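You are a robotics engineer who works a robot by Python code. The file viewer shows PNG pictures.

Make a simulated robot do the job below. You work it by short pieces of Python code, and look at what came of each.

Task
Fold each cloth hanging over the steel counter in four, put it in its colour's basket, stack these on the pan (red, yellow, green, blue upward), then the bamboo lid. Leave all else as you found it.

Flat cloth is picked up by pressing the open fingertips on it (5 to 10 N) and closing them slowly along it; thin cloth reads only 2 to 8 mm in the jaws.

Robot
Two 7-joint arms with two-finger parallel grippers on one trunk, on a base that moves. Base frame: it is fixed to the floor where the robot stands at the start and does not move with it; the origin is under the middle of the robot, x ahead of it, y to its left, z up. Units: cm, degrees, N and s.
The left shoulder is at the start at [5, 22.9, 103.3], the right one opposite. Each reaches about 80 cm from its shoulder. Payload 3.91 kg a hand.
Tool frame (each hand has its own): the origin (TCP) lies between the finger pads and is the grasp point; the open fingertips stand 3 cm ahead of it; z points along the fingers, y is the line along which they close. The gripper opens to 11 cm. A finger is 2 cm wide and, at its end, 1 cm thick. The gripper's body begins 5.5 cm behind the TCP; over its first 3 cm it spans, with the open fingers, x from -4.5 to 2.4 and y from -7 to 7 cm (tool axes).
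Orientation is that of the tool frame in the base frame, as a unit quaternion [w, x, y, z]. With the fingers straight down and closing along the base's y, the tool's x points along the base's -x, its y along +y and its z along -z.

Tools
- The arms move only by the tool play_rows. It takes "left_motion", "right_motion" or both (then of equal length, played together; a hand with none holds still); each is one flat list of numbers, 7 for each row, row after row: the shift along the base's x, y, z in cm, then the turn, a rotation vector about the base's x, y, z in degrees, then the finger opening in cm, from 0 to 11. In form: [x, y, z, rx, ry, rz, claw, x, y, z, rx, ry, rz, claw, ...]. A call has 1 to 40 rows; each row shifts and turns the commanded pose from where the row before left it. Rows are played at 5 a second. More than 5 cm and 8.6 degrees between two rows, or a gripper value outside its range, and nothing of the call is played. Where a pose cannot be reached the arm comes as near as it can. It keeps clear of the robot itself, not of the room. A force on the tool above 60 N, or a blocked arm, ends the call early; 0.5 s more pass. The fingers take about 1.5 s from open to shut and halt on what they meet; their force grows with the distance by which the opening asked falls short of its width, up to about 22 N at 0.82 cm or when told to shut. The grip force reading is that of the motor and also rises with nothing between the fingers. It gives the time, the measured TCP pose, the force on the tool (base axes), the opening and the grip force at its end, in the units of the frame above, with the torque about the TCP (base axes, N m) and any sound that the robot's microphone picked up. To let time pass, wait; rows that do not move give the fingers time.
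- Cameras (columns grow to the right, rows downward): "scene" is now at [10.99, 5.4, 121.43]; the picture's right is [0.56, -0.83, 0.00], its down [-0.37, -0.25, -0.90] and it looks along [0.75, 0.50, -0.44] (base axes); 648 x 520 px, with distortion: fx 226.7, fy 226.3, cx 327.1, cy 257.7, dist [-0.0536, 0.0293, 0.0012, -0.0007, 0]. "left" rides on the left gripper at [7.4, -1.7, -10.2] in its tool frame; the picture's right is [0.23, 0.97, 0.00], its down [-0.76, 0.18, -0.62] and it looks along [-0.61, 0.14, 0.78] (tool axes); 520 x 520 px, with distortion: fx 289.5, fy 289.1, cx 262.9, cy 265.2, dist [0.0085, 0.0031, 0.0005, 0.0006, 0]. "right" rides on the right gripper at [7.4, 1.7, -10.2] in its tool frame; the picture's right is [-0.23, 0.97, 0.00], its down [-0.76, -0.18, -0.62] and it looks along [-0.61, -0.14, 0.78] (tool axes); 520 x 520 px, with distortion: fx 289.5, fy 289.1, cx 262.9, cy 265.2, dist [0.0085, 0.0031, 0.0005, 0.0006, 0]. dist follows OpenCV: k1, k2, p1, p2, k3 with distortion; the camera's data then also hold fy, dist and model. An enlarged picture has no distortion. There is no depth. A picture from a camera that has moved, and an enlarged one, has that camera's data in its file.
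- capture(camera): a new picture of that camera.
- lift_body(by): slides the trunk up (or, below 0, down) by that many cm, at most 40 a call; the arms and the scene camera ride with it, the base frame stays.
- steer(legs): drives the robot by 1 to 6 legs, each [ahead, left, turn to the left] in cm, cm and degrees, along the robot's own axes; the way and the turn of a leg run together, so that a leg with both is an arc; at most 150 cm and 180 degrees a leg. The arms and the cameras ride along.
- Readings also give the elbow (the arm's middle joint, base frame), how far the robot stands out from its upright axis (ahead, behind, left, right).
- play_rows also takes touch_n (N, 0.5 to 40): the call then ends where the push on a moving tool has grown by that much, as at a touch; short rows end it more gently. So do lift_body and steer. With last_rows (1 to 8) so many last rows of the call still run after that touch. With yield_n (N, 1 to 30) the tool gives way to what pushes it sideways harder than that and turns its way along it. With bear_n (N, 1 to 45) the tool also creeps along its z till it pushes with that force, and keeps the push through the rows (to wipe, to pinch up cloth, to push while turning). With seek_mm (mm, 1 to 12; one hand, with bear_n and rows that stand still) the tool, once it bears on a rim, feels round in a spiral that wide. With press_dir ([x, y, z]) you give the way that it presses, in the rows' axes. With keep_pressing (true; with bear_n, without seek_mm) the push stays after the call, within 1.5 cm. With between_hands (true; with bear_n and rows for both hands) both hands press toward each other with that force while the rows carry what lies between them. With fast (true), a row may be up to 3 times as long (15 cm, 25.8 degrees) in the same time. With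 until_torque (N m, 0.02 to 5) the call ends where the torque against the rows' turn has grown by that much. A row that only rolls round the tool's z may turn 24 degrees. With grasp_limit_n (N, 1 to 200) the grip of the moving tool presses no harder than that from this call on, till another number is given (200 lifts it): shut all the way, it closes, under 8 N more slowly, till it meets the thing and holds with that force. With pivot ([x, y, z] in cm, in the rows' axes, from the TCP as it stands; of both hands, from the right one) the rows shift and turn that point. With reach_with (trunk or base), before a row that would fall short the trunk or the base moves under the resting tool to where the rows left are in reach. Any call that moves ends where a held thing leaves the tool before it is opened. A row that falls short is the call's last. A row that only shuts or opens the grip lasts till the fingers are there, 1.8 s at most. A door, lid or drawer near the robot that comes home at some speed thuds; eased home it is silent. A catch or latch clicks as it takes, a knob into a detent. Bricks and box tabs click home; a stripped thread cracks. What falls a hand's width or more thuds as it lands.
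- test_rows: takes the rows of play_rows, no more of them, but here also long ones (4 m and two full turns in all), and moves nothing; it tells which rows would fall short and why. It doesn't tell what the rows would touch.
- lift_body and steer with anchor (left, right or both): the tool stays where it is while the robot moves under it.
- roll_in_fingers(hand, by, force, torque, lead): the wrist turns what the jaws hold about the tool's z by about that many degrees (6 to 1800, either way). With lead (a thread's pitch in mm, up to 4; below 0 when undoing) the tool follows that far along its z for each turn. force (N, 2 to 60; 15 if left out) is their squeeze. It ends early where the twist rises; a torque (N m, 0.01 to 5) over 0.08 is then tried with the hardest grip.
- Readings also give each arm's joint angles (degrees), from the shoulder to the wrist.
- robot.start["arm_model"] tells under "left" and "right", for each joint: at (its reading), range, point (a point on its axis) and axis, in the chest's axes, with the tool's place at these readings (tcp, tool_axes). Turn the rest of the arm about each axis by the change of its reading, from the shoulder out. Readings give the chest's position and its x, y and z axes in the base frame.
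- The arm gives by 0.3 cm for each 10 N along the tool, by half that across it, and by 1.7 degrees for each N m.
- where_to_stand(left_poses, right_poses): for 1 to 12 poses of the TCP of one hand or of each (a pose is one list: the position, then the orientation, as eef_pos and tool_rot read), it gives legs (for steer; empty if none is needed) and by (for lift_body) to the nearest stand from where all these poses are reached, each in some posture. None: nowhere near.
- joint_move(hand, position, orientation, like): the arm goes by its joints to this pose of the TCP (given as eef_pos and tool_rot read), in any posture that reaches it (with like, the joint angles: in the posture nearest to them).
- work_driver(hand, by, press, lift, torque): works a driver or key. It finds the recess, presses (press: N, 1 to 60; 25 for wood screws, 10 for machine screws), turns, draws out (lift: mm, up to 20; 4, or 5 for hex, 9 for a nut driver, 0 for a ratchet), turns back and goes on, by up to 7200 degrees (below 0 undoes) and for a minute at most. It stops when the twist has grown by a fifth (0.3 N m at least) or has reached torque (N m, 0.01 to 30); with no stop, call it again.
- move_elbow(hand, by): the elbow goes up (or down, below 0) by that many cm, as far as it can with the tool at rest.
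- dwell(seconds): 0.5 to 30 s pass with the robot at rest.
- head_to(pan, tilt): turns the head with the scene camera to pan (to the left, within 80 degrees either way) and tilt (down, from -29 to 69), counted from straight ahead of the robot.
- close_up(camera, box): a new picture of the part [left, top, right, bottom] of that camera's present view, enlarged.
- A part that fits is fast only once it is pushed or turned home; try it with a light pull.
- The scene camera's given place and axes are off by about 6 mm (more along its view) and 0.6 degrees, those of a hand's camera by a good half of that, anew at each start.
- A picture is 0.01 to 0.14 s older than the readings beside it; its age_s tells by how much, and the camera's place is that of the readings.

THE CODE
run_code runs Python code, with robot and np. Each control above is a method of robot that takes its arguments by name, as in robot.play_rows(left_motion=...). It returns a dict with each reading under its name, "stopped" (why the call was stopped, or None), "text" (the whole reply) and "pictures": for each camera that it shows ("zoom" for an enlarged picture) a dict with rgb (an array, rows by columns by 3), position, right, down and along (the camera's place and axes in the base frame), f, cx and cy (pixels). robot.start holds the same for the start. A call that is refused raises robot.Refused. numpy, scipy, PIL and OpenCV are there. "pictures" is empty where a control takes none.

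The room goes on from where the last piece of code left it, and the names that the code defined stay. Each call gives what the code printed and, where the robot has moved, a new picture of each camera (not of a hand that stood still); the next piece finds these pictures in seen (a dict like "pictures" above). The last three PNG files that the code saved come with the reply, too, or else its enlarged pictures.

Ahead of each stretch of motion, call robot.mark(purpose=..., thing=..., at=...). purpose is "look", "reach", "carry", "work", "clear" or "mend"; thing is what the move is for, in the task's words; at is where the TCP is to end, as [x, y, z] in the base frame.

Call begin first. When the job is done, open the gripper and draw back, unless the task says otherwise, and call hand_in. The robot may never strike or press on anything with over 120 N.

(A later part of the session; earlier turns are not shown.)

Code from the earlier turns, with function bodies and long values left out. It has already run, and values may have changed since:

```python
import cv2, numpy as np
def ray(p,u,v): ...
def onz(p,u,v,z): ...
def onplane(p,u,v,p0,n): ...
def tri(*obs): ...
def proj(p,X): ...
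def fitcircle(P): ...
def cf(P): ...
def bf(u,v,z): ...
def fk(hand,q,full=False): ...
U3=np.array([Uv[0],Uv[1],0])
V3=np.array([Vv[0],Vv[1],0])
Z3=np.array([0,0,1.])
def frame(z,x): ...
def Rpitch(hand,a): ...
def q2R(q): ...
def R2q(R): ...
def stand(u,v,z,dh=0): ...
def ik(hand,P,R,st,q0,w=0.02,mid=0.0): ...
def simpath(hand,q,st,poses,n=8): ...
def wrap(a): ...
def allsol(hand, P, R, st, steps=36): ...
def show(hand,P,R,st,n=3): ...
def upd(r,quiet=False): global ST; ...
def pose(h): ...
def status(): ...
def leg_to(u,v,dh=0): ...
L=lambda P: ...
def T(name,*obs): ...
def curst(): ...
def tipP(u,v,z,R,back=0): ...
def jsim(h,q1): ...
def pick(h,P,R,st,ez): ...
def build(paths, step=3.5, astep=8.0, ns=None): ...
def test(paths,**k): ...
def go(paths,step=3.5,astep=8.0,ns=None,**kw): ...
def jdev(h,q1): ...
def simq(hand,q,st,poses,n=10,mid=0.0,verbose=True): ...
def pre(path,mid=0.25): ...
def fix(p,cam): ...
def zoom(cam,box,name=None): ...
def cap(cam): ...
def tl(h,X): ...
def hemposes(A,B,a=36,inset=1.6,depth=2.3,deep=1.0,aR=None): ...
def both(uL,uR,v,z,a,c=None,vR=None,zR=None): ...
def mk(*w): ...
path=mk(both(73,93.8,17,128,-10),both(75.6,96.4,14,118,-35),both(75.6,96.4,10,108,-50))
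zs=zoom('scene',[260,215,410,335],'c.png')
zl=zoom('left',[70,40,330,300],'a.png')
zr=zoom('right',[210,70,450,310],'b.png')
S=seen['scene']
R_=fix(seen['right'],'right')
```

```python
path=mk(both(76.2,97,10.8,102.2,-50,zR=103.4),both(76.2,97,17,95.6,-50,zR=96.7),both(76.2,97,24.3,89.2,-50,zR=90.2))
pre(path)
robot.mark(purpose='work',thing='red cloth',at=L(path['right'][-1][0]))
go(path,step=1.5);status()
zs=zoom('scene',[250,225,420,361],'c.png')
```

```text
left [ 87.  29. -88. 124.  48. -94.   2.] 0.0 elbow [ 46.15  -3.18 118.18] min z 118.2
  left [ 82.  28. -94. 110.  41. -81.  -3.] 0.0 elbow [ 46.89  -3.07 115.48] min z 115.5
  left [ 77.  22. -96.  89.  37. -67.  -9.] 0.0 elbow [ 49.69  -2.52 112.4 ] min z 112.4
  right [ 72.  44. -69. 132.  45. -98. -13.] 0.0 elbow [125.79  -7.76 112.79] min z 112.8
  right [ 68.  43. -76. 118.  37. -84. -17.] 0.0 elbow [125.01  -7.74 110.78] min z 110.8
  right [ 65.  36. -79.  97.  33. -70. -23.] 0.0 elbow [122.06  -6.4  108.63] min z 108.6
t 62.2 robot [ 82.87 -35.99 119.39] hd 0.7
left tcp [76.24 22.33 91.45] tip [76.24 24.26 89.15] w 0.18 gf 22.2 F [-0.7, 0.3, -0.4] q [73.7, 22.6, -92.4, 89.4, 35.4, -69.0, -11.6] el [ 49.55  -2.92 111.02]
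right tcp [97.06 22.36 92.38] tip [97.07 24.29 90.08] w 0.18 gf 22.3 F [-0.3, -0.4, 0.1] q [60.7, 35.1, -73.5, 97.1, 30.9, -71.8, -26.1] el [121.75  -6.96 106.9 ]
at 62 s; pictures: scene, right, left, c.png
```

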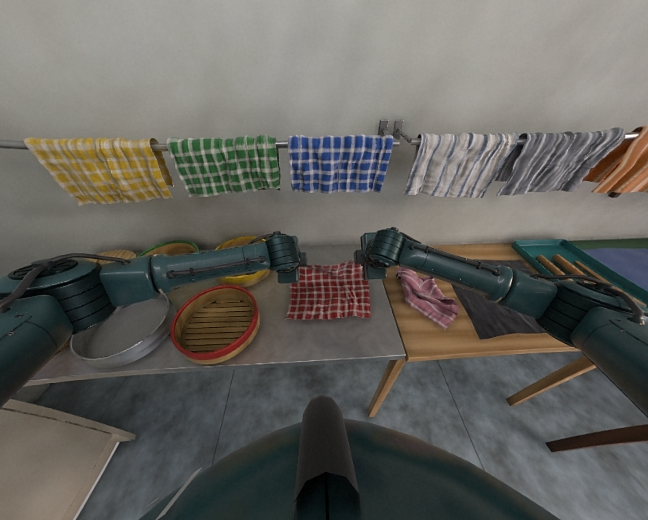

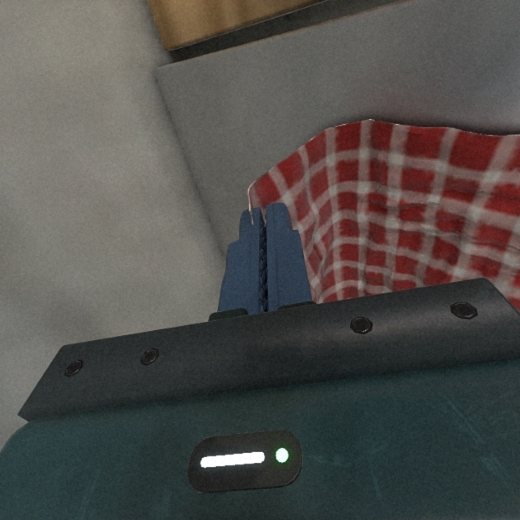

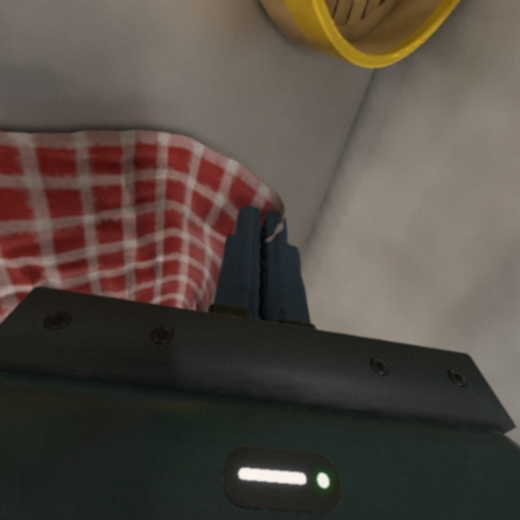

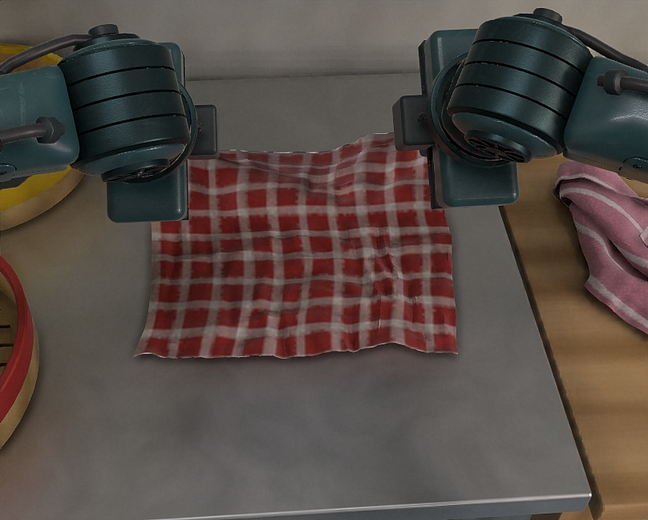

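```python
print([cf(onz(zs,u,v,80.3)) for u,v in[(135,355),(457,352),(290,357),(150,300),(455,290)]])
zl=zoom('left',[200,160,330,290],'a.png');zr=zoom('right',[200,160,330,290],'b.png')
for h,p in(('left',zl),('right',zr)):
    P,R=pose(h)
    for x in (1,1.5,2): print(h,x,[proj(p,P+R@[x,0,z])[0].round() for z in(0,1,2,3)])
Lc=cap('left');Rc=cap('right')
print([cf(onz(Lc,u,v,80.3)) for u,v in[(0,131),(80,130),(140,130)]],[cf(onz(Rc,u,v,80.3)) for u,v in[(519,135),(450,128)]])
```

```text
[array([73.75, 12.07, 80.3 ]), array([97.55, 10.94, 80.3 ]), array([85.17, 11.23, 80.3 ]), array([74.53, 16.98, 80.3 ]), array([98.53, 16.55, 80.3 ])]
left 1 [array([256., 328.]), array([255., 278.]), array([254., 234.]), array([253., 194.])]
left 1.5 [array([267., 288.]), array([265., 239.]), array([264., 196.]), array([262., 158.])]
left 2 [array([279., 245.]), array([277., 198.]), array([275., 157.]), array([273., 120.])]
right 1 [array([251., 315.]), array([252., 265.]), array([252., 221.]), array([253., 182.])]
right 1.5 [array([240., 275.]), array([241., 226.]), array([242., 184.]), array([243., 146.])]
right 2 [array([228., 233.]), array([230., 186.]), array([232., 145.]), array([233., 108.])]
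[array([74.84, 15.54, 80.3 ]), array([74.69, 18.75, 80.3 ]), array([74.59, 21.86, 80.3 ])] [array([97.96, 15.79, 80.3 ]), array([98.37, 18.79, 80.3 ])]
at 62 s; pictures: a.png, b.png
```

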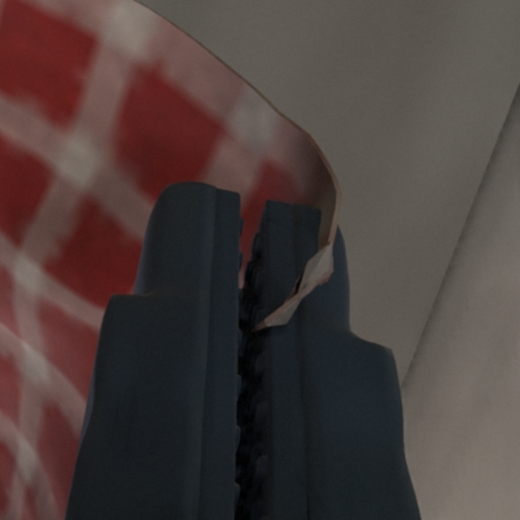

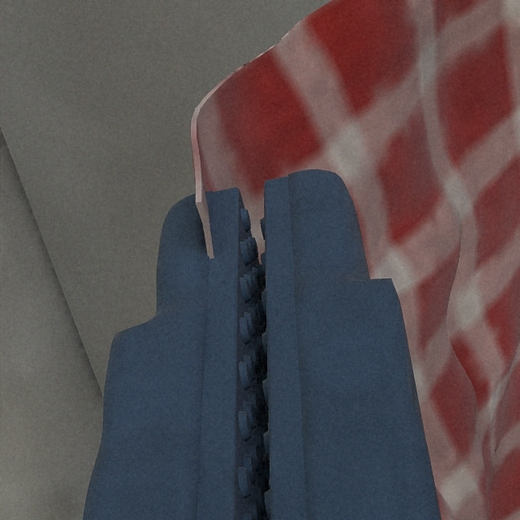

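```python
path=mk(both(75.9,96.7,21,88,-50,vR=20.3,zR=88.5),both(75.6,96.3,17.2,85,-50,vR=15.9),both(75.5,96.2,15.3,82.2,-50,vR=13.8))
pre(path)
robot.mark(purpose='work',thing='red cloth',at=L(path['right'][-1][0]))
go(path,step=1.4);status()
zs=zoom('scene',[260,245,400,357],'c.png')
```

```text
left [ 71.  25. -93.  97.  32. -72.  -8.] 0.0 elbow [ 48.26  -3.77 110.02] min z 110.0
  left [ 67.  27. -95. 102.  25. -74.  -3.] 0.0 elbow [ 47.29  -5.02 107.96] min z 108.0
  left [ 63.  27. -96. 103.  20. -74.  -0.] 0.0 elbow [ 47.16  -5.98 106.11] min z 106.1
  right [ 57.  38. -75. 105.  27. -74. -21.] 0.0 elbow [122.96  -8.49 105.89] min z 105.9
  right [ 51.  40. -78. 111.  20. -75. -15.] 0.0 elbow [123.72 -10.39 104.05] min z 104.0
  right [ 48.  40. -80. 112.  14. -74. -12.] 0.0 elbow [123.85 -11.59 102.72] min z 102.7
t 65.3 robot [ 82.87 -35.99 119.35] hd 0.7
left tcp [75.47 13.41 84.61] tip [75.45 15.33 82.3 ] w 0.18 gf 22.2 F [-0.3, 0.4, -0.3] q [65.0, 27.1, -98.5, 103.0, 22.1, -73.8, 1.2] el [ 47.38  -5.38 106.99]
right tcp [96.16 11.85 84.54] tip [96.14 13.77 82.24] w 0.18 gf 22.0 F [-0.1, 0.0, -0.1] q [48.0, 40.0, -80.1, 111.8, 15.1, -74.0, -11.7] el [123.96 -11.5  102.89]
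at 65 s; pictures: scene, right, left, c.png
```

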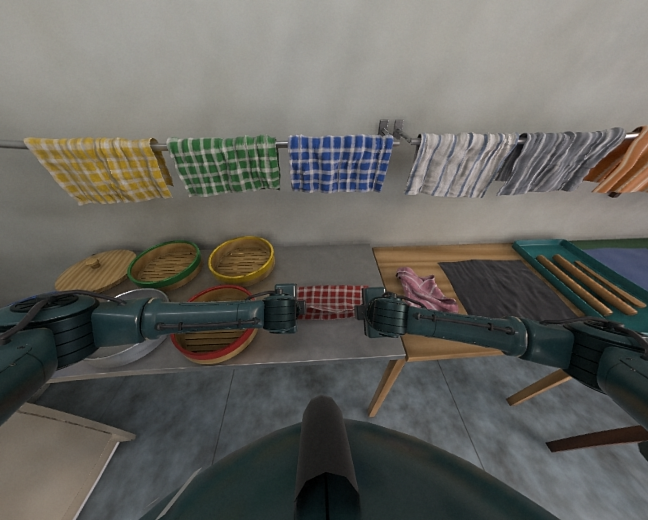

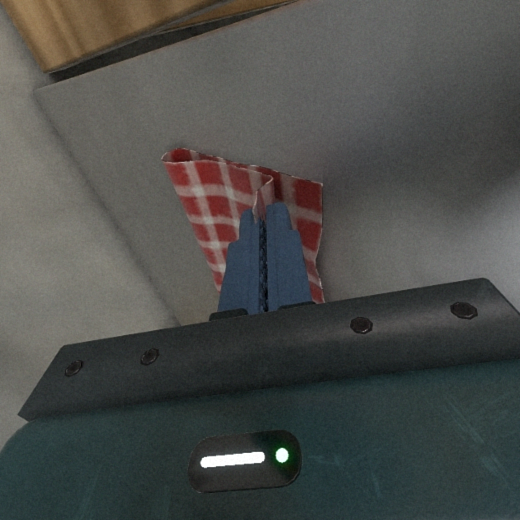

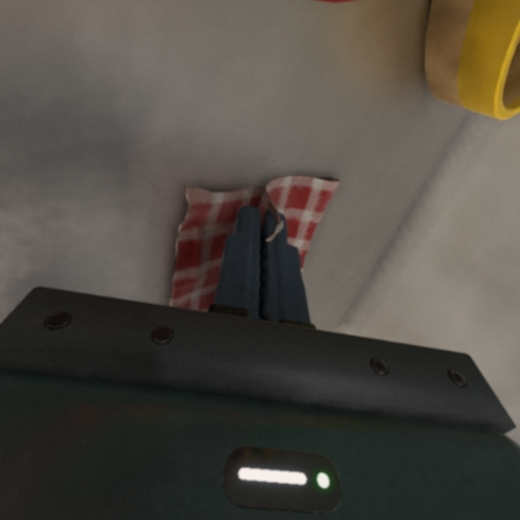

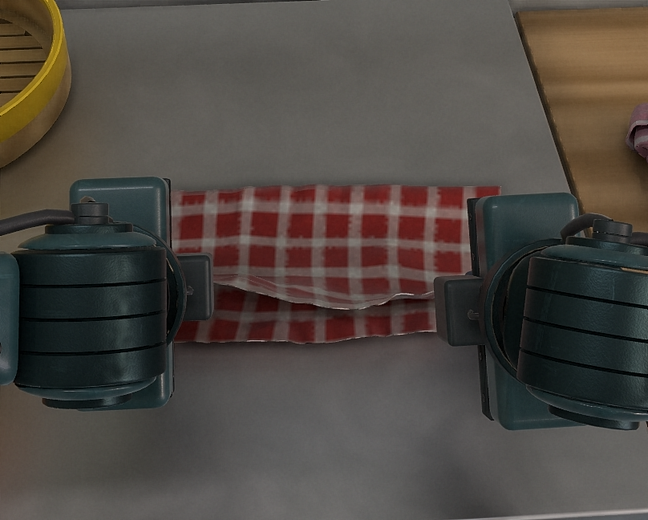

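```python
Lc=cap('left');Rc=cap('right')
print('L corner',cf(onz(Lc,187,188,80.3)),'crease',cf(onz(Lc,338,181,80.7)))
print('R corner',cf(onz(Rc,322,183,80.3)),'crease',cf(onz(Rc,163,157,80.9)))
print('scene',[cf(onz(zs,u,v,z)) for u,v,z in[(175,192,80.8),(499,186,80.8),(330,184,80.8),(310,343,80.3),(350,308,81.5)]])
zl=zoom('left',[160,130,360,330],'a.png');zr=zoom('right',[145,120,345,320],'b.png')
```

```text
L corner [73.96 12.12 80.3 ] crease [74.35 23.55 80.7 ]
R corner [97.69 11.52 80.3 ] crease [98.7  23.86 80.9 ]
scene [array([76.84, 23.15, 80.8 ]), array([99.08, 22.4 , 80.8 ]), array([87.48, 23.25, 80.8 ]), array([85.39, 11.1 , 80.3 ]), array([87.92, 12.63, 81.5 ])]
at 65 s; pictures: a.png, b.png
```

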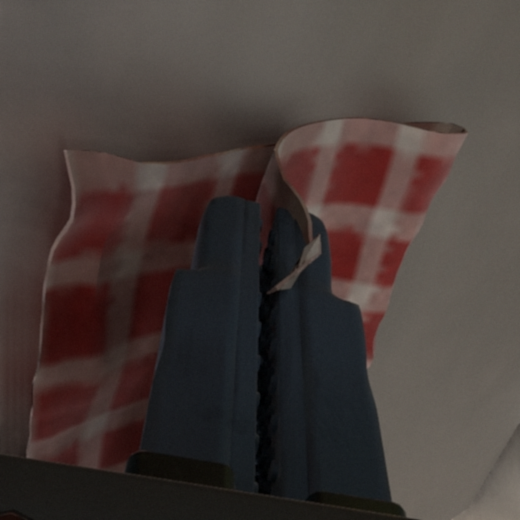

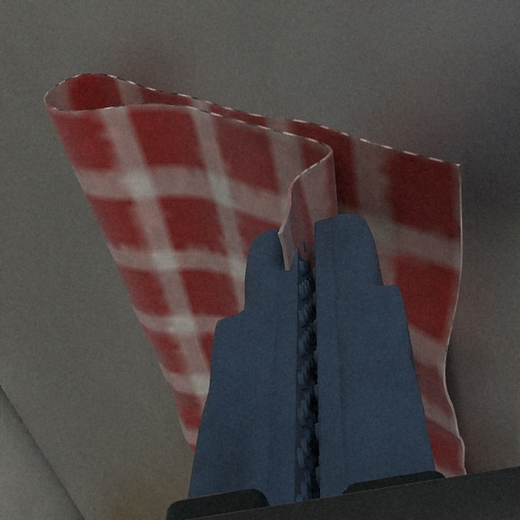

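```python
path=mk(both(75.5,96.2,15.1,82.1,-50,c=0,vR=13.2),both(75.5,96.2,14.9,82.1,-50,c=1.6,vR=13.0),both(75.5,96.2,11,82.8,-50,c=1.8,vR=9.5),both(75,96.7,8.5,88,-58,c=3.0,vR=8.5))
robot.mark(purpose='clear',thing='red cloth',at=L(path['right'][-1][0]))
go(path,step=[1.5,1.5,1.3,2.2],ns=[1,3,0,0]);status()
zs=zoom('scene',[260,245,400,357],'c.png')
```

```text
t 68.3 robot [ 82.87 -35.99 119.3 ] hd 0.7
left tcp [75.02  6.86 90.52] tip [75.04  8.46 87.98] w 3.0 gf 0.0 F [-0.2, 0.5, -0.1] q [69.4, 31.6, -94.4, 120.0, 34.8, -85.9, 1.3] el [ 45.13  -5.48 109.5 ]
right tcp [96.73  6.89 90.56] tip [96.73  8.49 88.02] w 2.98 gf 0.0 F [-0.4, -0.1, 0.0] q [51.5, 43.7, -74.9, 125.7, 29.2, -87.9, -13.2] el [125.57 -11.36 104.9 ]
at 68 s; pictures: scene, right, left, c.png
```

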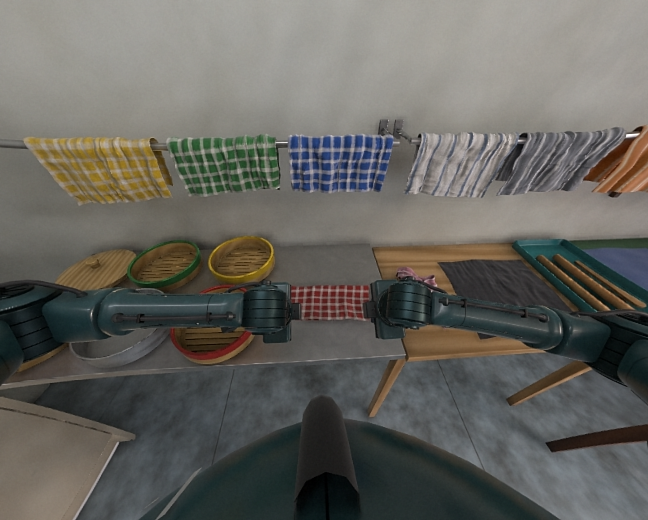

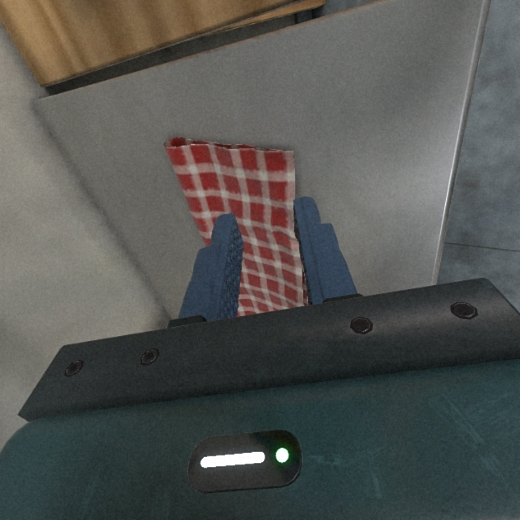

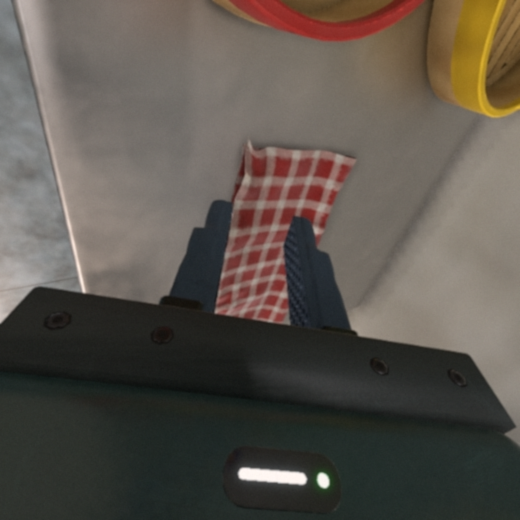

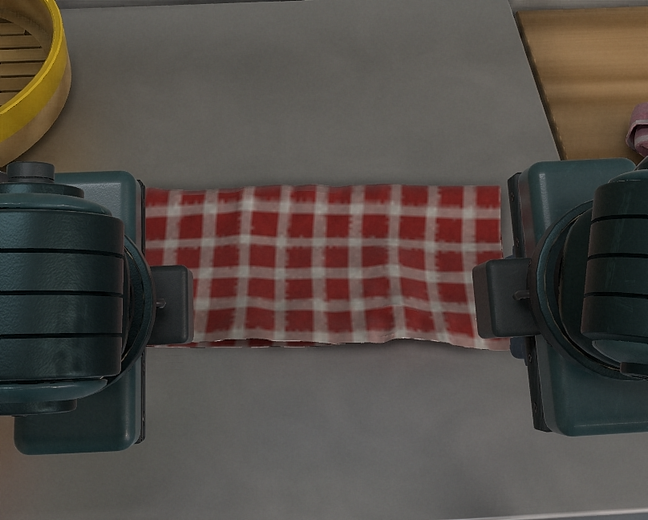

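```python
zl=zoom('left',[200,110,380,290],'a.png');zr=zoom('right',[145,105,325,285],'b.png')
Lc=cap('left');Rc=cap('right')
print('L corner',cf(onz(Lc,247,147,80.6)),'crease',cf(onz(Lc,356,158,80.7)))
print('R corner',cf(onz(Rc,294,151,80.6)),'crease',cf(onz(Rc,165,144,80.9)))
print('scene',[cf(onz(zs,u,v,z)) for u,v,z in[(499,186,80.8),(330,184,80.8),(330,344,80.5),(508,350,80.5)]])
def Rv(hand,tilt,near='left',lean=0):
    # closing along u; camera outward; tilt>0: hand leans away from the partner
    s=-1 if hand==near else 1;t=np.radians(tilt)
    z=-np.cos(t)*Z3-s*np.sin(t)*V3
    R=frame(z,s*V3)
    return R
for near in('left','right'):
  for st in(curst(),stand(83,-30,119.3),stand(83,-36,108)):
    print(near,cf(st[0]))
    for h in('left','right'):
        R=Rv(h,14 if h==near else 7,near);P=tipP(86.4,12.8 if h==near else 21.7,80.5,R)
        show(h,P,R,st,1)
```

```text
L corner [73.6  11.69 80.6 ] crease [74.15 23.59 80.7 ]
R corner [97.63 10.67 80.6 ] crease [98.78 23.49 80.9 ]
scene [array([99.06, 22.35, 80.8 ]), array([87.47, 23.21, 80.8 ]), array([86.58, 10.8 , 80.5 ]), array([97.18,  9.77, 80.5 ])]
left [ 82.87 -35.76 119.3 ]
   1 13 [(29, [67, 6, -92, 78, -126, 78, -104], [59, -3, 107])]
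   -1 16 [(29, [67, 6, -92, 78, 54, -78, 76], [59, -3, 107])]
   1 14 [(16, [73, -7, -89, 22, -96, 81, 30], [100, -1, 110])]
   -1 18 [(16, [73, -7, -89, 22, 84, -81, -150], [100, -1, 110])]
left [ 83.  -30.  119.3]
   1 13 [(32, [65, 9, -94, 92, -129, 82, -93], [57, 3, 106])]
   -1 17 [(32, [65, 9, -94, 92, 51, -82, 87], [57, 3, 106])]
   1 14 [(30, [72, 7, -92, 56, -98, 81, 50], [108, 4, 110])]
   -1 17 [(30, [72, 7, -92, 56, 82, -81, -130], [108, 4, 110])]
left [ 83. -36. 108.]
   1 13 [(31, [86, 8, -97, 87, -107, 80, -99], [58, 0, 106])]
   -1 14 [(31, [86, 8, -97, 87, 73, -80, 81], [58, 0, 106])]
   1 14 [(22, [83, -1, -88, 38, -92, 92, 39], [104, 0, 105])]
   -1 17 [(22, [83, -1, -88, 38, 88, -92, -141], [104, 0, 105])]
right [ 82.87 -35.76 119.3 ]
   1 0 []
   -1 0 []
   1 13 [(41, [77, 18, -105, 90, -118, 69, -99], [113, -1, 112])]
   -1 17 [(41, [77, 18, -105, 90, 62, -69, 81], [113, -1, 112])]
right [ 83.  -30.  119.3]
   1 13 [(17, [70, -6, -87, 41, -102, 83, 48], [66, 4, 109])]
   -1 15 [(17, [70, -6, -87, 41, 78, -83, -132], [66, 4, 109])]
   1 13 [(41, [75, 20, -106, 101, -123, 72, -89], [115, 4, 111])]
   -1 17 [(41, [75, 20, -106, 101, 57, -72, 91], [115, 4, 111])]
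right [ 83. -36. 108.]
   1 0 []
   -1 0 []
   1 12 [(39, [90, 20, -101, 97, -105, 76, -100], [115, -1, 108])]
   -1 12 [(39, [90, 20, -101, 97, 75, -76, 80], [115, -1, 108])]
at 68 s; pictures: a.png, b.png
```

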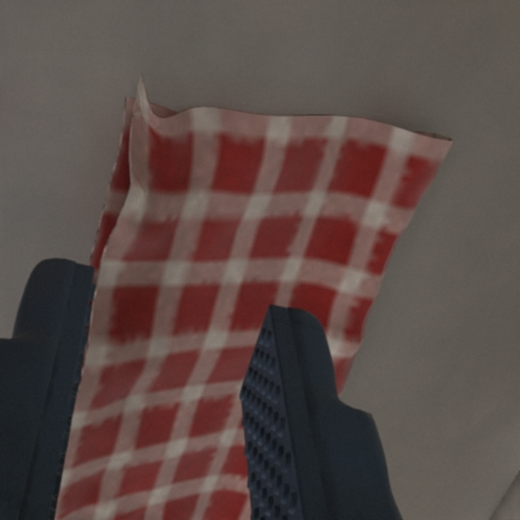

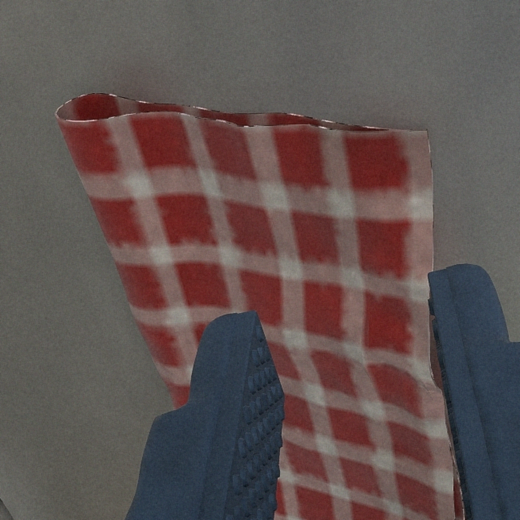

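```python
def pair(u,v,z,phi,s,tilt,pitch,c=None):
    f=np.radians(phi);e=np.cos(f)*U3+np.sin(f)*V3;fw=-np.sin(f)*U3+np.cos(f)*V3;p=np.radians(pitch);t=np.radians(tilt)
    z0=np.cos(p)*fw+np.sin(p)*Z3;C=bf(u,v,z);o=[]
    for sg in(-1,1):
        R=frame(np.cos(t)*z0-sg*np.sin(t)*e,sg*e);o.append((C+sg*s*e-3*R[:,2],R,c))
    return tuple(o)
robot.mark(purpose='reach',thing='red cloth',at=L(pair(86.03,17.3,80.5,86,4.1,12,-90)[1][0]))
upd(robot.steer(legs=[leg_to(83,-30.5,0.7)]));status()
path=mk(pair(86,15,88,30,9.5,4,-70,3.6),pair(86,16.5,87,60,7,8,-83,4.2),pair(86.03,17.3,84,86,4.1,12,-90,4.5),pair(86.03,17.3,81.1,86,4.1,12,-90,4.5))
pre(path);test(path)
```

```text
t 69.5 robot [ 83.2  -30.14 119.29] hd -0.0
left tcp [75.29 12.25 90.51] tip [75.31 13.85 87.97] w 3.0 gf 0.1 F [-0.5, 0.1, -0.4] q [69.4, 31.6, -94.4, 120.0, 34.8, -85.9, 1.3] el [ 45.32  -0.07 109.49]
right tcp [97.01 12.22 90.58] tip [97.01 13.81 88.04] w 2.98 gf 0.1 F [-0.1, -0.1, -0.1] q [51.5, 43.8, -74.9, 125.8, 29.3, -87.9, -13.2] el [125.79  -6.19 104.89]
  left [  66.   22.  -87.  114.   48. -100.   28.] 0.0 elbow [ 50.19   1.43 107.55] min z 107.6
  left [ 63.  15. -81. 103.  55. -98.  53.] 0.0 elbow [ 53.7    1.75 105.96] min z 106.0
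  left [ 60.  10. -81.  93.  49. -91.  75.] 0.0 elbow [ 56.28   1.36 104.29] min z 104.3
  left [ 60.  10. -85.  91.  49. -86.  75.] 0.0 elbow [ 56.35   1.11 103.83] min z 103.8
  right [ 62.  40. -73. 103.  62. -73. -60.] 0.0 elbow [124.2   -2.85 107.94] min z 105.4
  right [  70.   21.  -77.   72.   80.  -84. -102.] 0.0 elbow [114.84   2.88 109.55] min z 108.1
  right [  72.    6.  -84.   53.   82.  -90. -129.] 0.0 elbow [107.11   4.37 109.92] min z 109.6
  right [  70.    5.  -86.   49.   82.  -87. -132.] 0.0 elbow [106.26   4.05 108.91] min z 108.9
15 rows: every row is in reach
at 70 s; pictures: scene, right, left
```

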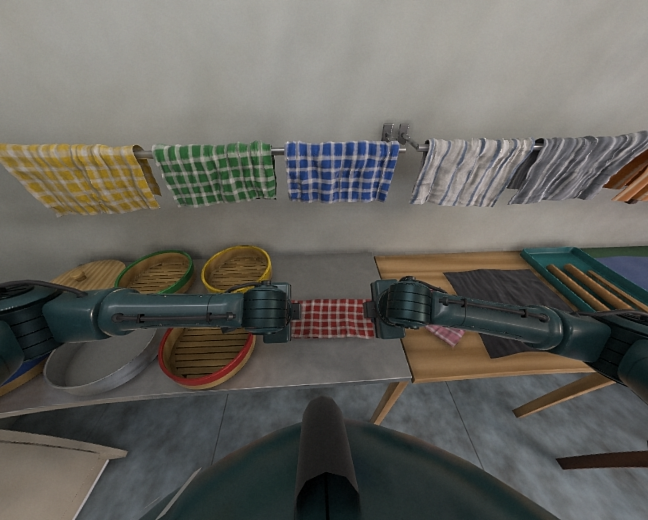

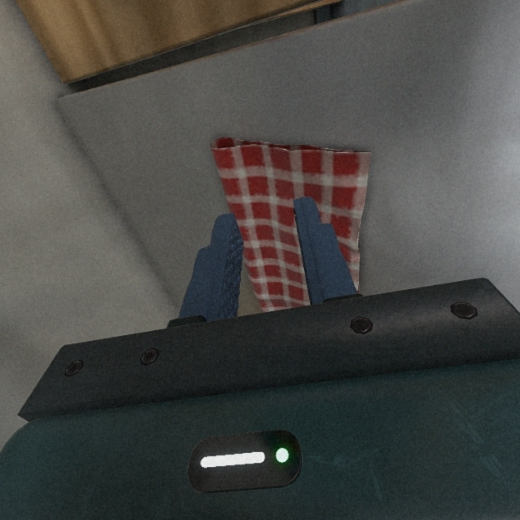

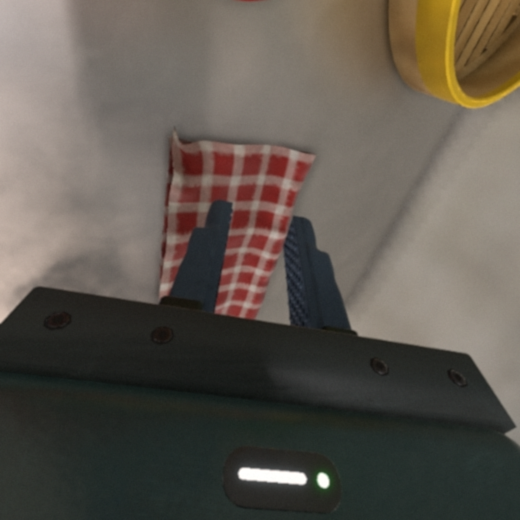

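```python
path=mk(pair(86,14.5,86,30,9.5,4,-68,3.6),pair(86,15.3,84.5,60,7,8,-80,4.2),pair(86.03,17.1,82.6,86,4.1,12,-90,4.5))
r=test(path)
if 'short' not in r['text']:
    go(path,step=3,astep=7);status()
    zl=zoom('left',[100,60,420,380],'a.png');zr=zoom('right',[100,60,420,380],'b.png')
```

```text
14 rows: every row is in reach
t 73.0 robot [ 83.2  -30.11 119.33] hd -0.0
left tcp [85.75 12.37 85.49] tip [85.79 12.99 82.55] w 4.3 gf 0.1 F [-0.6, 0.7, -0.1] q [49.2, 7.8, -70.8, 92.4, 38.1, -96.7, 67.4] el [57.53 -1.66 99.6 ]
right tcp [86.37 21.84 85.55] tip [86.34 21.22 82.62] w 4.48 gf 0.1 F [-0.2, 0.0, 0.1] q [70.1, 5.8, -82.5, 52.0, 80.1, -89.7, -130.0] el [106.86   4.12 108.99]
at 73 s; pictures: scene, right, left, a.png, b.png
```

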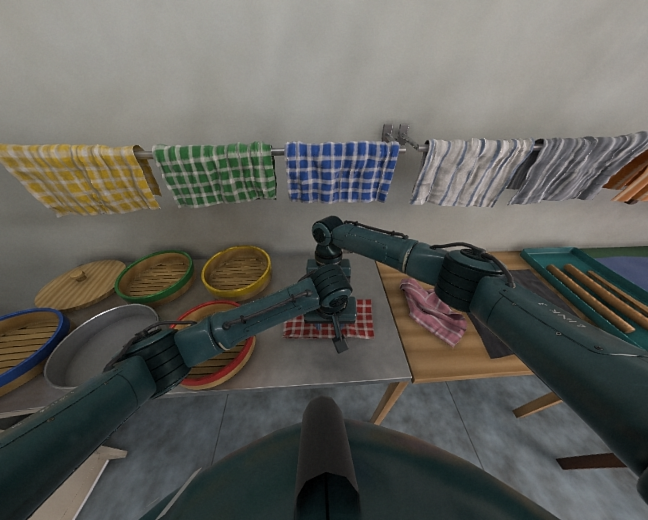

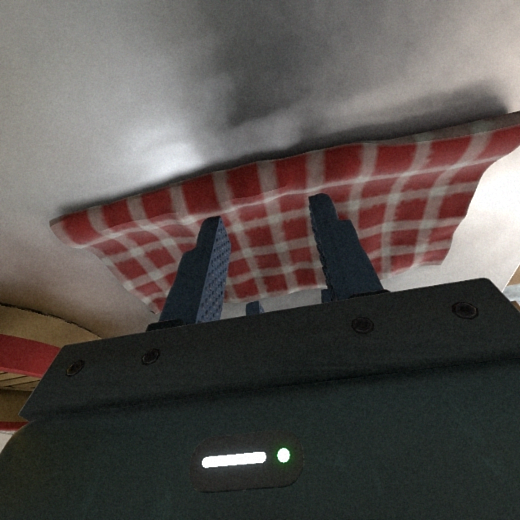

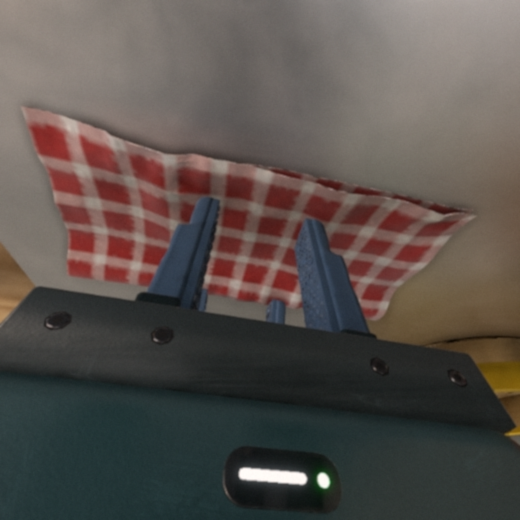

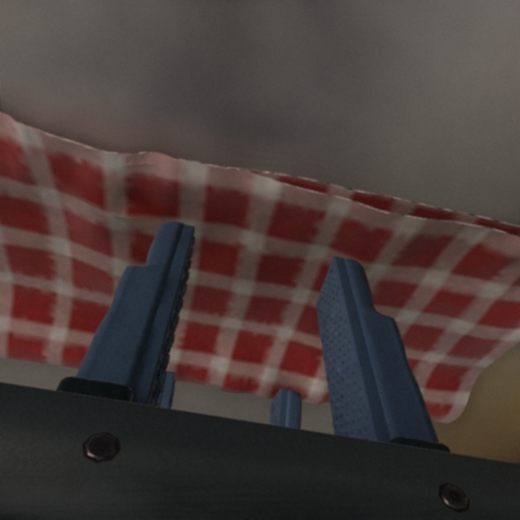

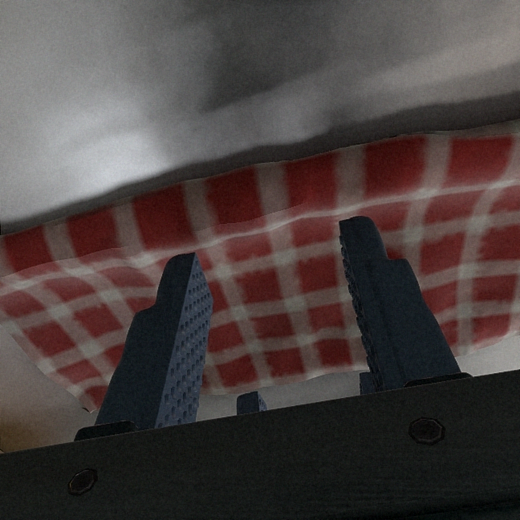

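```python
Lc=cap('left');Rc=cap('right')
print('left cam',[cf(onz(Lc,u,v,80.5)) for u,v in[(22,107),(475,215),(69,275),(383,318),(260,167)]])
print('right cam',[cf(onz(Rc,u,v,80.7)) for u,v in[(50,222),(519,113),(443,263),(265,160)]])
```

```text
left cam [array([96.99,  9.83, 80.5 ]), array([73.98, 11.43, 80.5 ]), array([99.23, 22.5 , 80.5 ]), array([73.51, 22.94, 80.5 ]), array([86.23, 10.71, 80.5 ])]
right cam [array([74.17, 23.75, 80.7 ]), array([98.68, 22.09, 80.7 ]), array([97.18, 11.43, 80.7 ]), array([87.08, 23.57, 80.7 ])]
at 73 s; pictures: none, as the robot has not moved
```

```python
robot.mark(purpose='work',thing='red cloth',at=L(pair(86.0,17.05,80.5,86,4.1,12,-90)[1][0]))
go(mk(pair(86.0,17.05,81.3,86,4.2,12,-90,4.5)),ns=[2])
r=go({'left':[(None,None,None)],'right':[(None,None,None)]},ns=[6],bear_n=6);status();print(r['text'][-300:])
```

```text
t 75.3 robot [ 83.2  -30.12 119.35] hd -0.0
left tcp [85.71 12.46 83.33] tip [85.76 13.09 80.4 ] w 4.3 gf 0.0 F [-1.3, 0.5, 5.9] q [47.6, 8.0, -71.9, 90.1, 36.6, -93.3, 66.0] el [57.45 -2.26 98.9 ]
right tcp [86.3  21.71 83.54] tip [86.23 21.11 80.6 ] w 4.48 gf 0.5 F [0.1, -0.6, 6.0] q [68.1, 5.0, -82.7, 49.7, 79.1, -87.4, -131.4] el [106.43   3.75 108.02]
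.0]
trunk travel left (down, up): [-41.3, 9.0]
robot x, y, heading: [41.52, -36.74, 18.1]
stands out: [64.0, 30.0, 31.0, 30.0]
chest position: [41.13, -36.7, 119.35]
chest axes: [[0.9481, 0.318, 0.0011], [-0.318, 0.9481, -0.0001], [-0.0011, -0.0003, 1.0]]
head pan, tilt: [-3.9, 41.9]
stops so far: 1
at 75 s; pictures: scene, right, left
```

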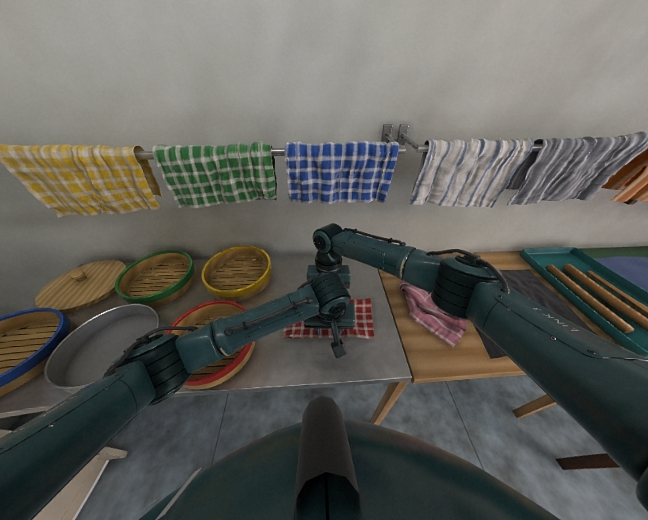

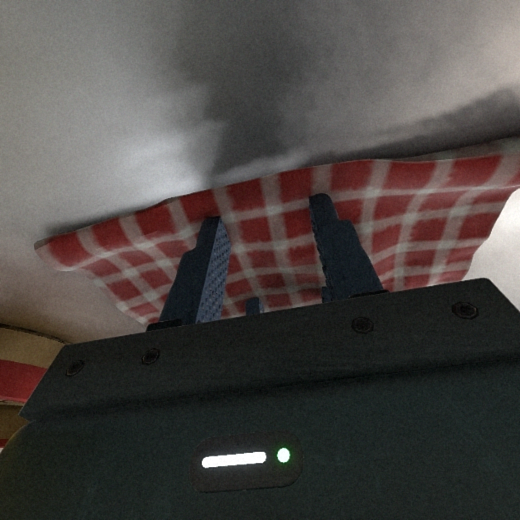

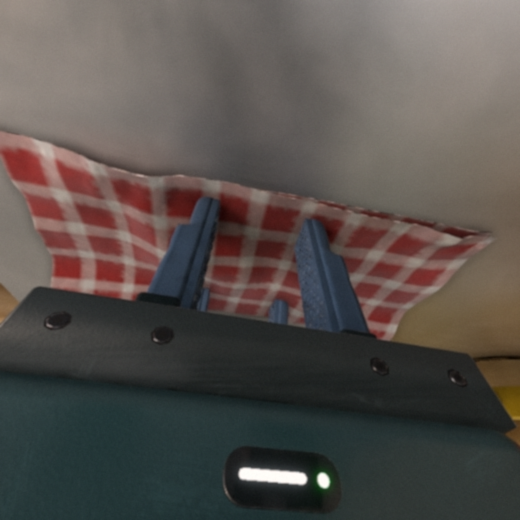

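```python
r=go({'left':[(None,None,0),(None,None,0)],'right':[(None,None,0),(None,None,0)]},ns=[9,2],bear_n=6);status()
zl=zoom('left',[140,120,380,360],'a.png');zr=zoom('right',[140,120,380,360],'b.png')
```

```text
t 83.7 robot [ 83.2  -30.11 119.34] hd -0.0
left tcp [85.74 12.51 83.34] tip [85.8  13.16 80.41] w 0.22 gf 21.7 F [-0.6, 1.3, 7.4] q [47.4, 7.9, -71.8, 90.2, 36.0, -93.2, 66.1] el [57.55 -2.29 98.91]
right tcp [86.28 21.63 83.54] tip [86.21 21.01 80.6 ] w 0.52 gf 3.9 F [-0.2, 0.2, 5.8] q [68.0, 5.1, -82.6, 50.0, 79.0, -87.5, -131.4] el [106.4    3.73 107.89]
at 84 s; pictures: scene, right, left, a.png, b.png
```

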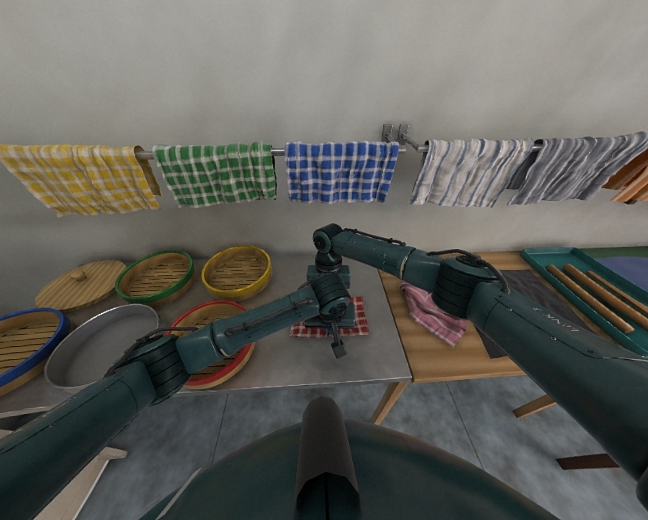

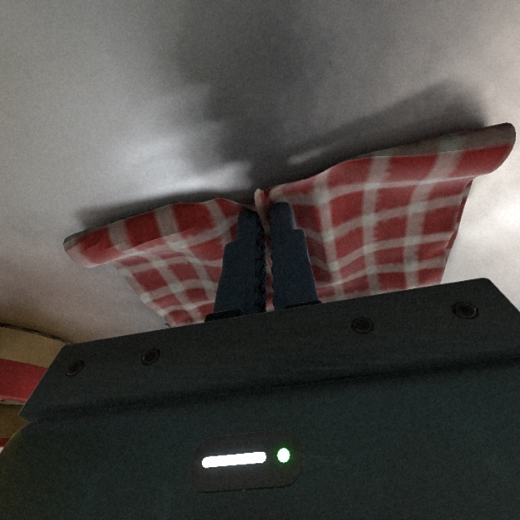

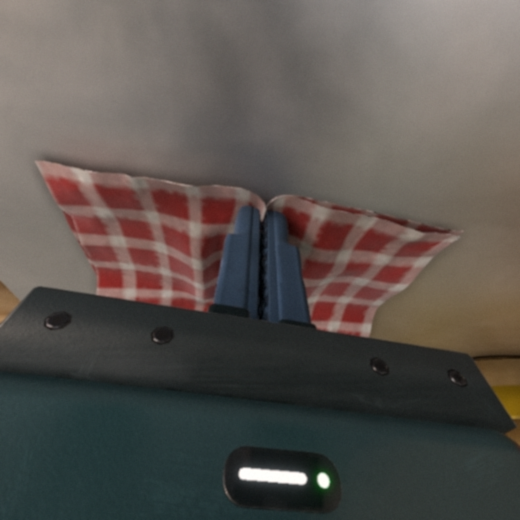

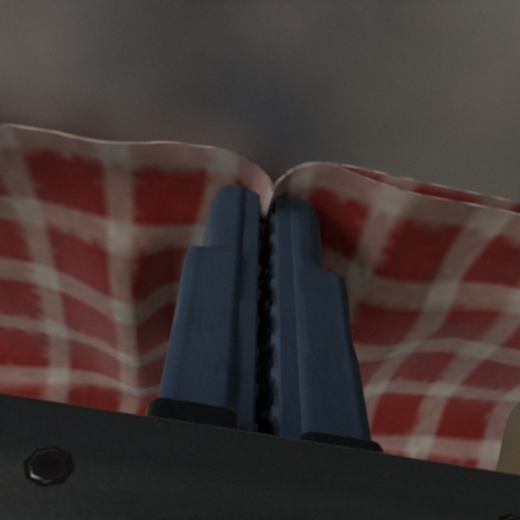

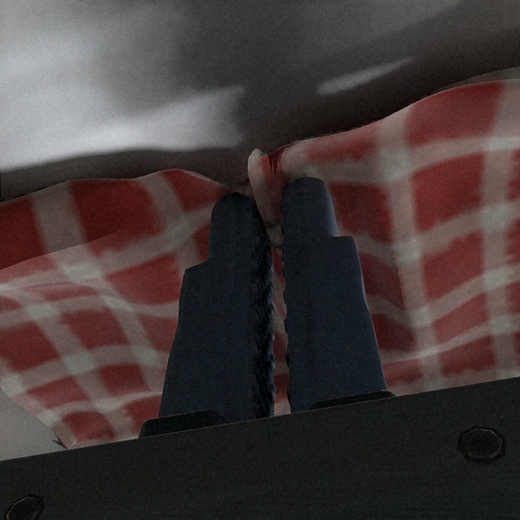

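```python
robot.mark(purpose='work',thing='red cloth',at=L(pair(86.0,12,96,60,4.1,12,-90)[1][0]))
go(mk(pair(86.0,16.6,84,86,3.95,12,-88)),step=1.2);status()
zl=zoom('left',[100,60,420,380],'a.png');zr=zoom('right',[100,60,420,380],'b.png')
```

```text
t 84.9 robot [ 83.2  -30.11 119.31] hd -0.0
left tcp [85.75 12.   86.58] tip [85.69 12.6  83.64] w 0.22 gf 21.5 F [0.0, 0.2, -0.3] q [49.8, 6.7, -70.2, 92.9, 38.2, -100.4, 67.3] el [58.14 -1.41 99.8 ]
right tcp [86.51 21.14 86.64] tip [86.36 20.51 83.71] w 0.46 gf 2.4 F [-0.2, 0.2, 0.0] q [69.6, 8.7, -80.4, 57.4, 80.4, -90.3, -128.3] el [108.37   3.92 108.79]
at 85 s; pictures: scene, right, left, a.png, b.png
```

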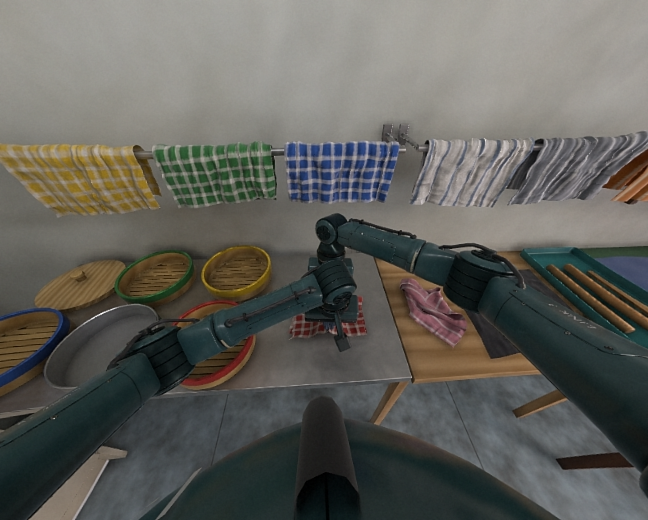

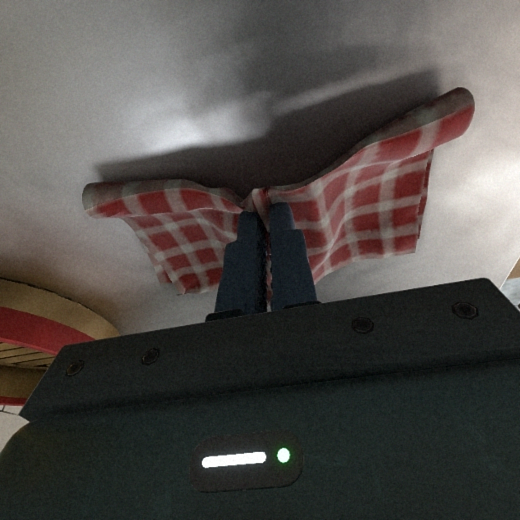

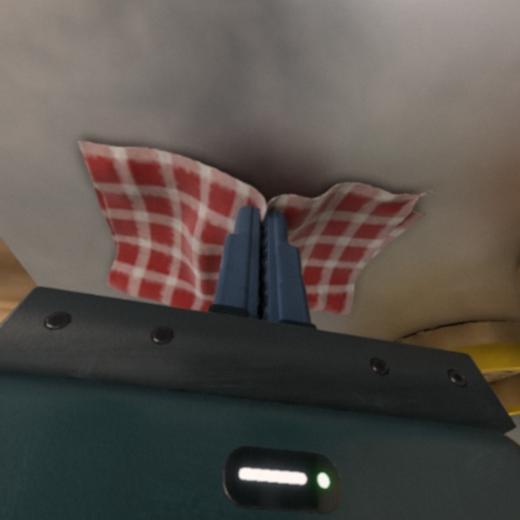

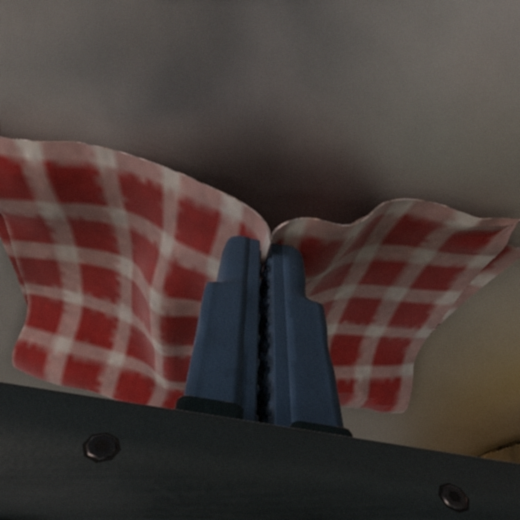

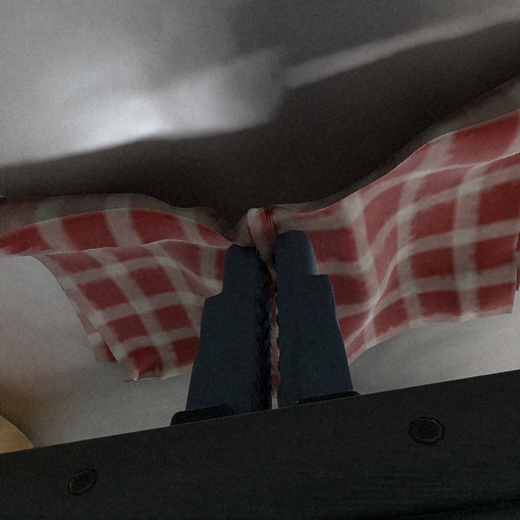

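```python
zl=zoom('left',[225,165,315,255],'a.png');z2_=zoom('left',[330,150,460,280],'b.png');zs=zoom('scene',[280,280,380,360],'c.png')
```

```text
at 85 s; pictures: a.png, b.png, c.png
```

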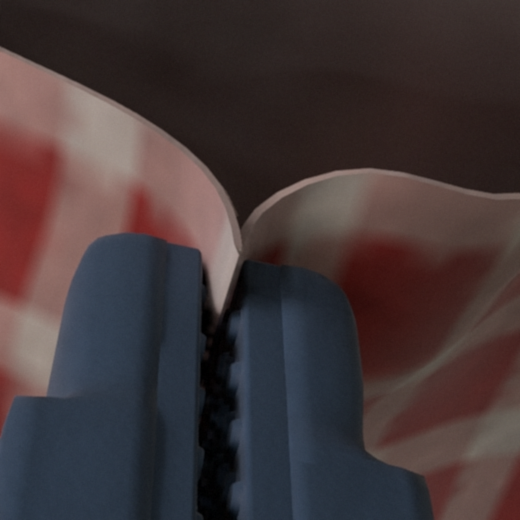

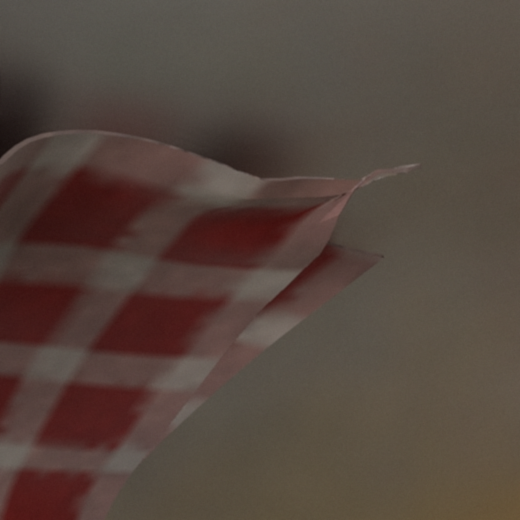

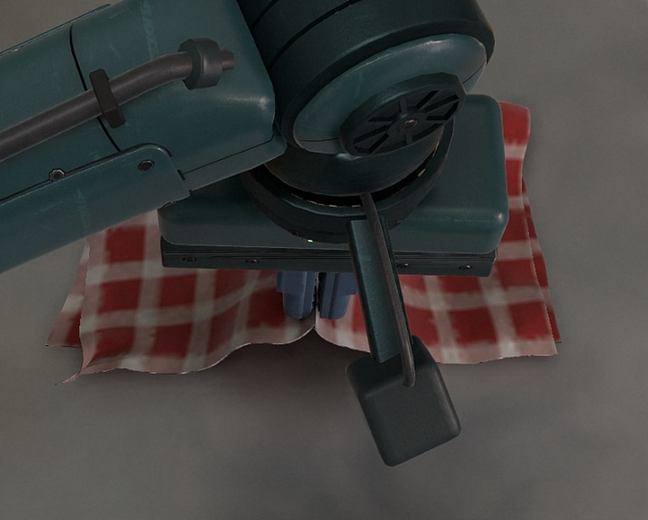

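```python
print('bottom corners',cf(onz(zs,48,344,80.2)),cf(onz(zs,562,342,80.2)),'top',cf(onz(zs,58,384,80.8)),cf(onz(zs,556,354,80.5)),cf(onz(zs,528,108,80.8)))
T('bottom L',(zs,48,344),(z2_,383,256));T('top L',(zs,58,384),(z2_,420,165))
Lc=cap('left');Rc=cap('right')
T('top R',(zs,556,354),(Lc,79,141));print(cf(onz(Rc,84,195,80.8)),cf(onz(Rc,470,100,80.8)))
```

```text
bottom corners [74.89 12.96 80.2 ] [96.01 11.76 80.2 ] top [75.5  10.84 80.8 ] [95.6  11.08 80.5 ] [96.59 23.37 80.8 ]
bottom L [74.87 12.9  80.14] [0.08, 0.08]
top L [75.42 11.11 80.22] [0.03, 0.03]
top R [95.83 11.68 79.43] [0.01, 0.01]
[76.06 23.3  80.8 ] [96.64 22.39 80.8 ]
at 85 s; pictures: none, as the robot has not moved
```

```python
go(mk(pair(86.0,16.2,87,86,3.95,12,-88)),step=1.2);status()
zs=zoom('scene',[280,270,380,350],'c.png')
```

```text
t 86.1 robot [ 83.2  -30.11 119.31] hd -0.0
left tcp [85.76 11.66 89.94] tip [85.7  12.28 87.01] w 0.22 gf 22.0 F [-0.6, 0.6, -0.2] q [51.8, 6.3, -68.0, 96.5, 39.8, -105.3, 68.4] el [ 58.34  -0.75 100.7 ]
right tcp [86.4  20.84 89.92] tip [86.25 20.21 86.99] w 0.46 gf 3.2 F [-0.1, 0.0, -0.1] q [71.8, 10.2, -78.7, 61.6, 81.6, -93.8, -125.6] el [109.25   4.28 110.1 ]
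at 86 s; pictures: scene, right, left, c.png
```

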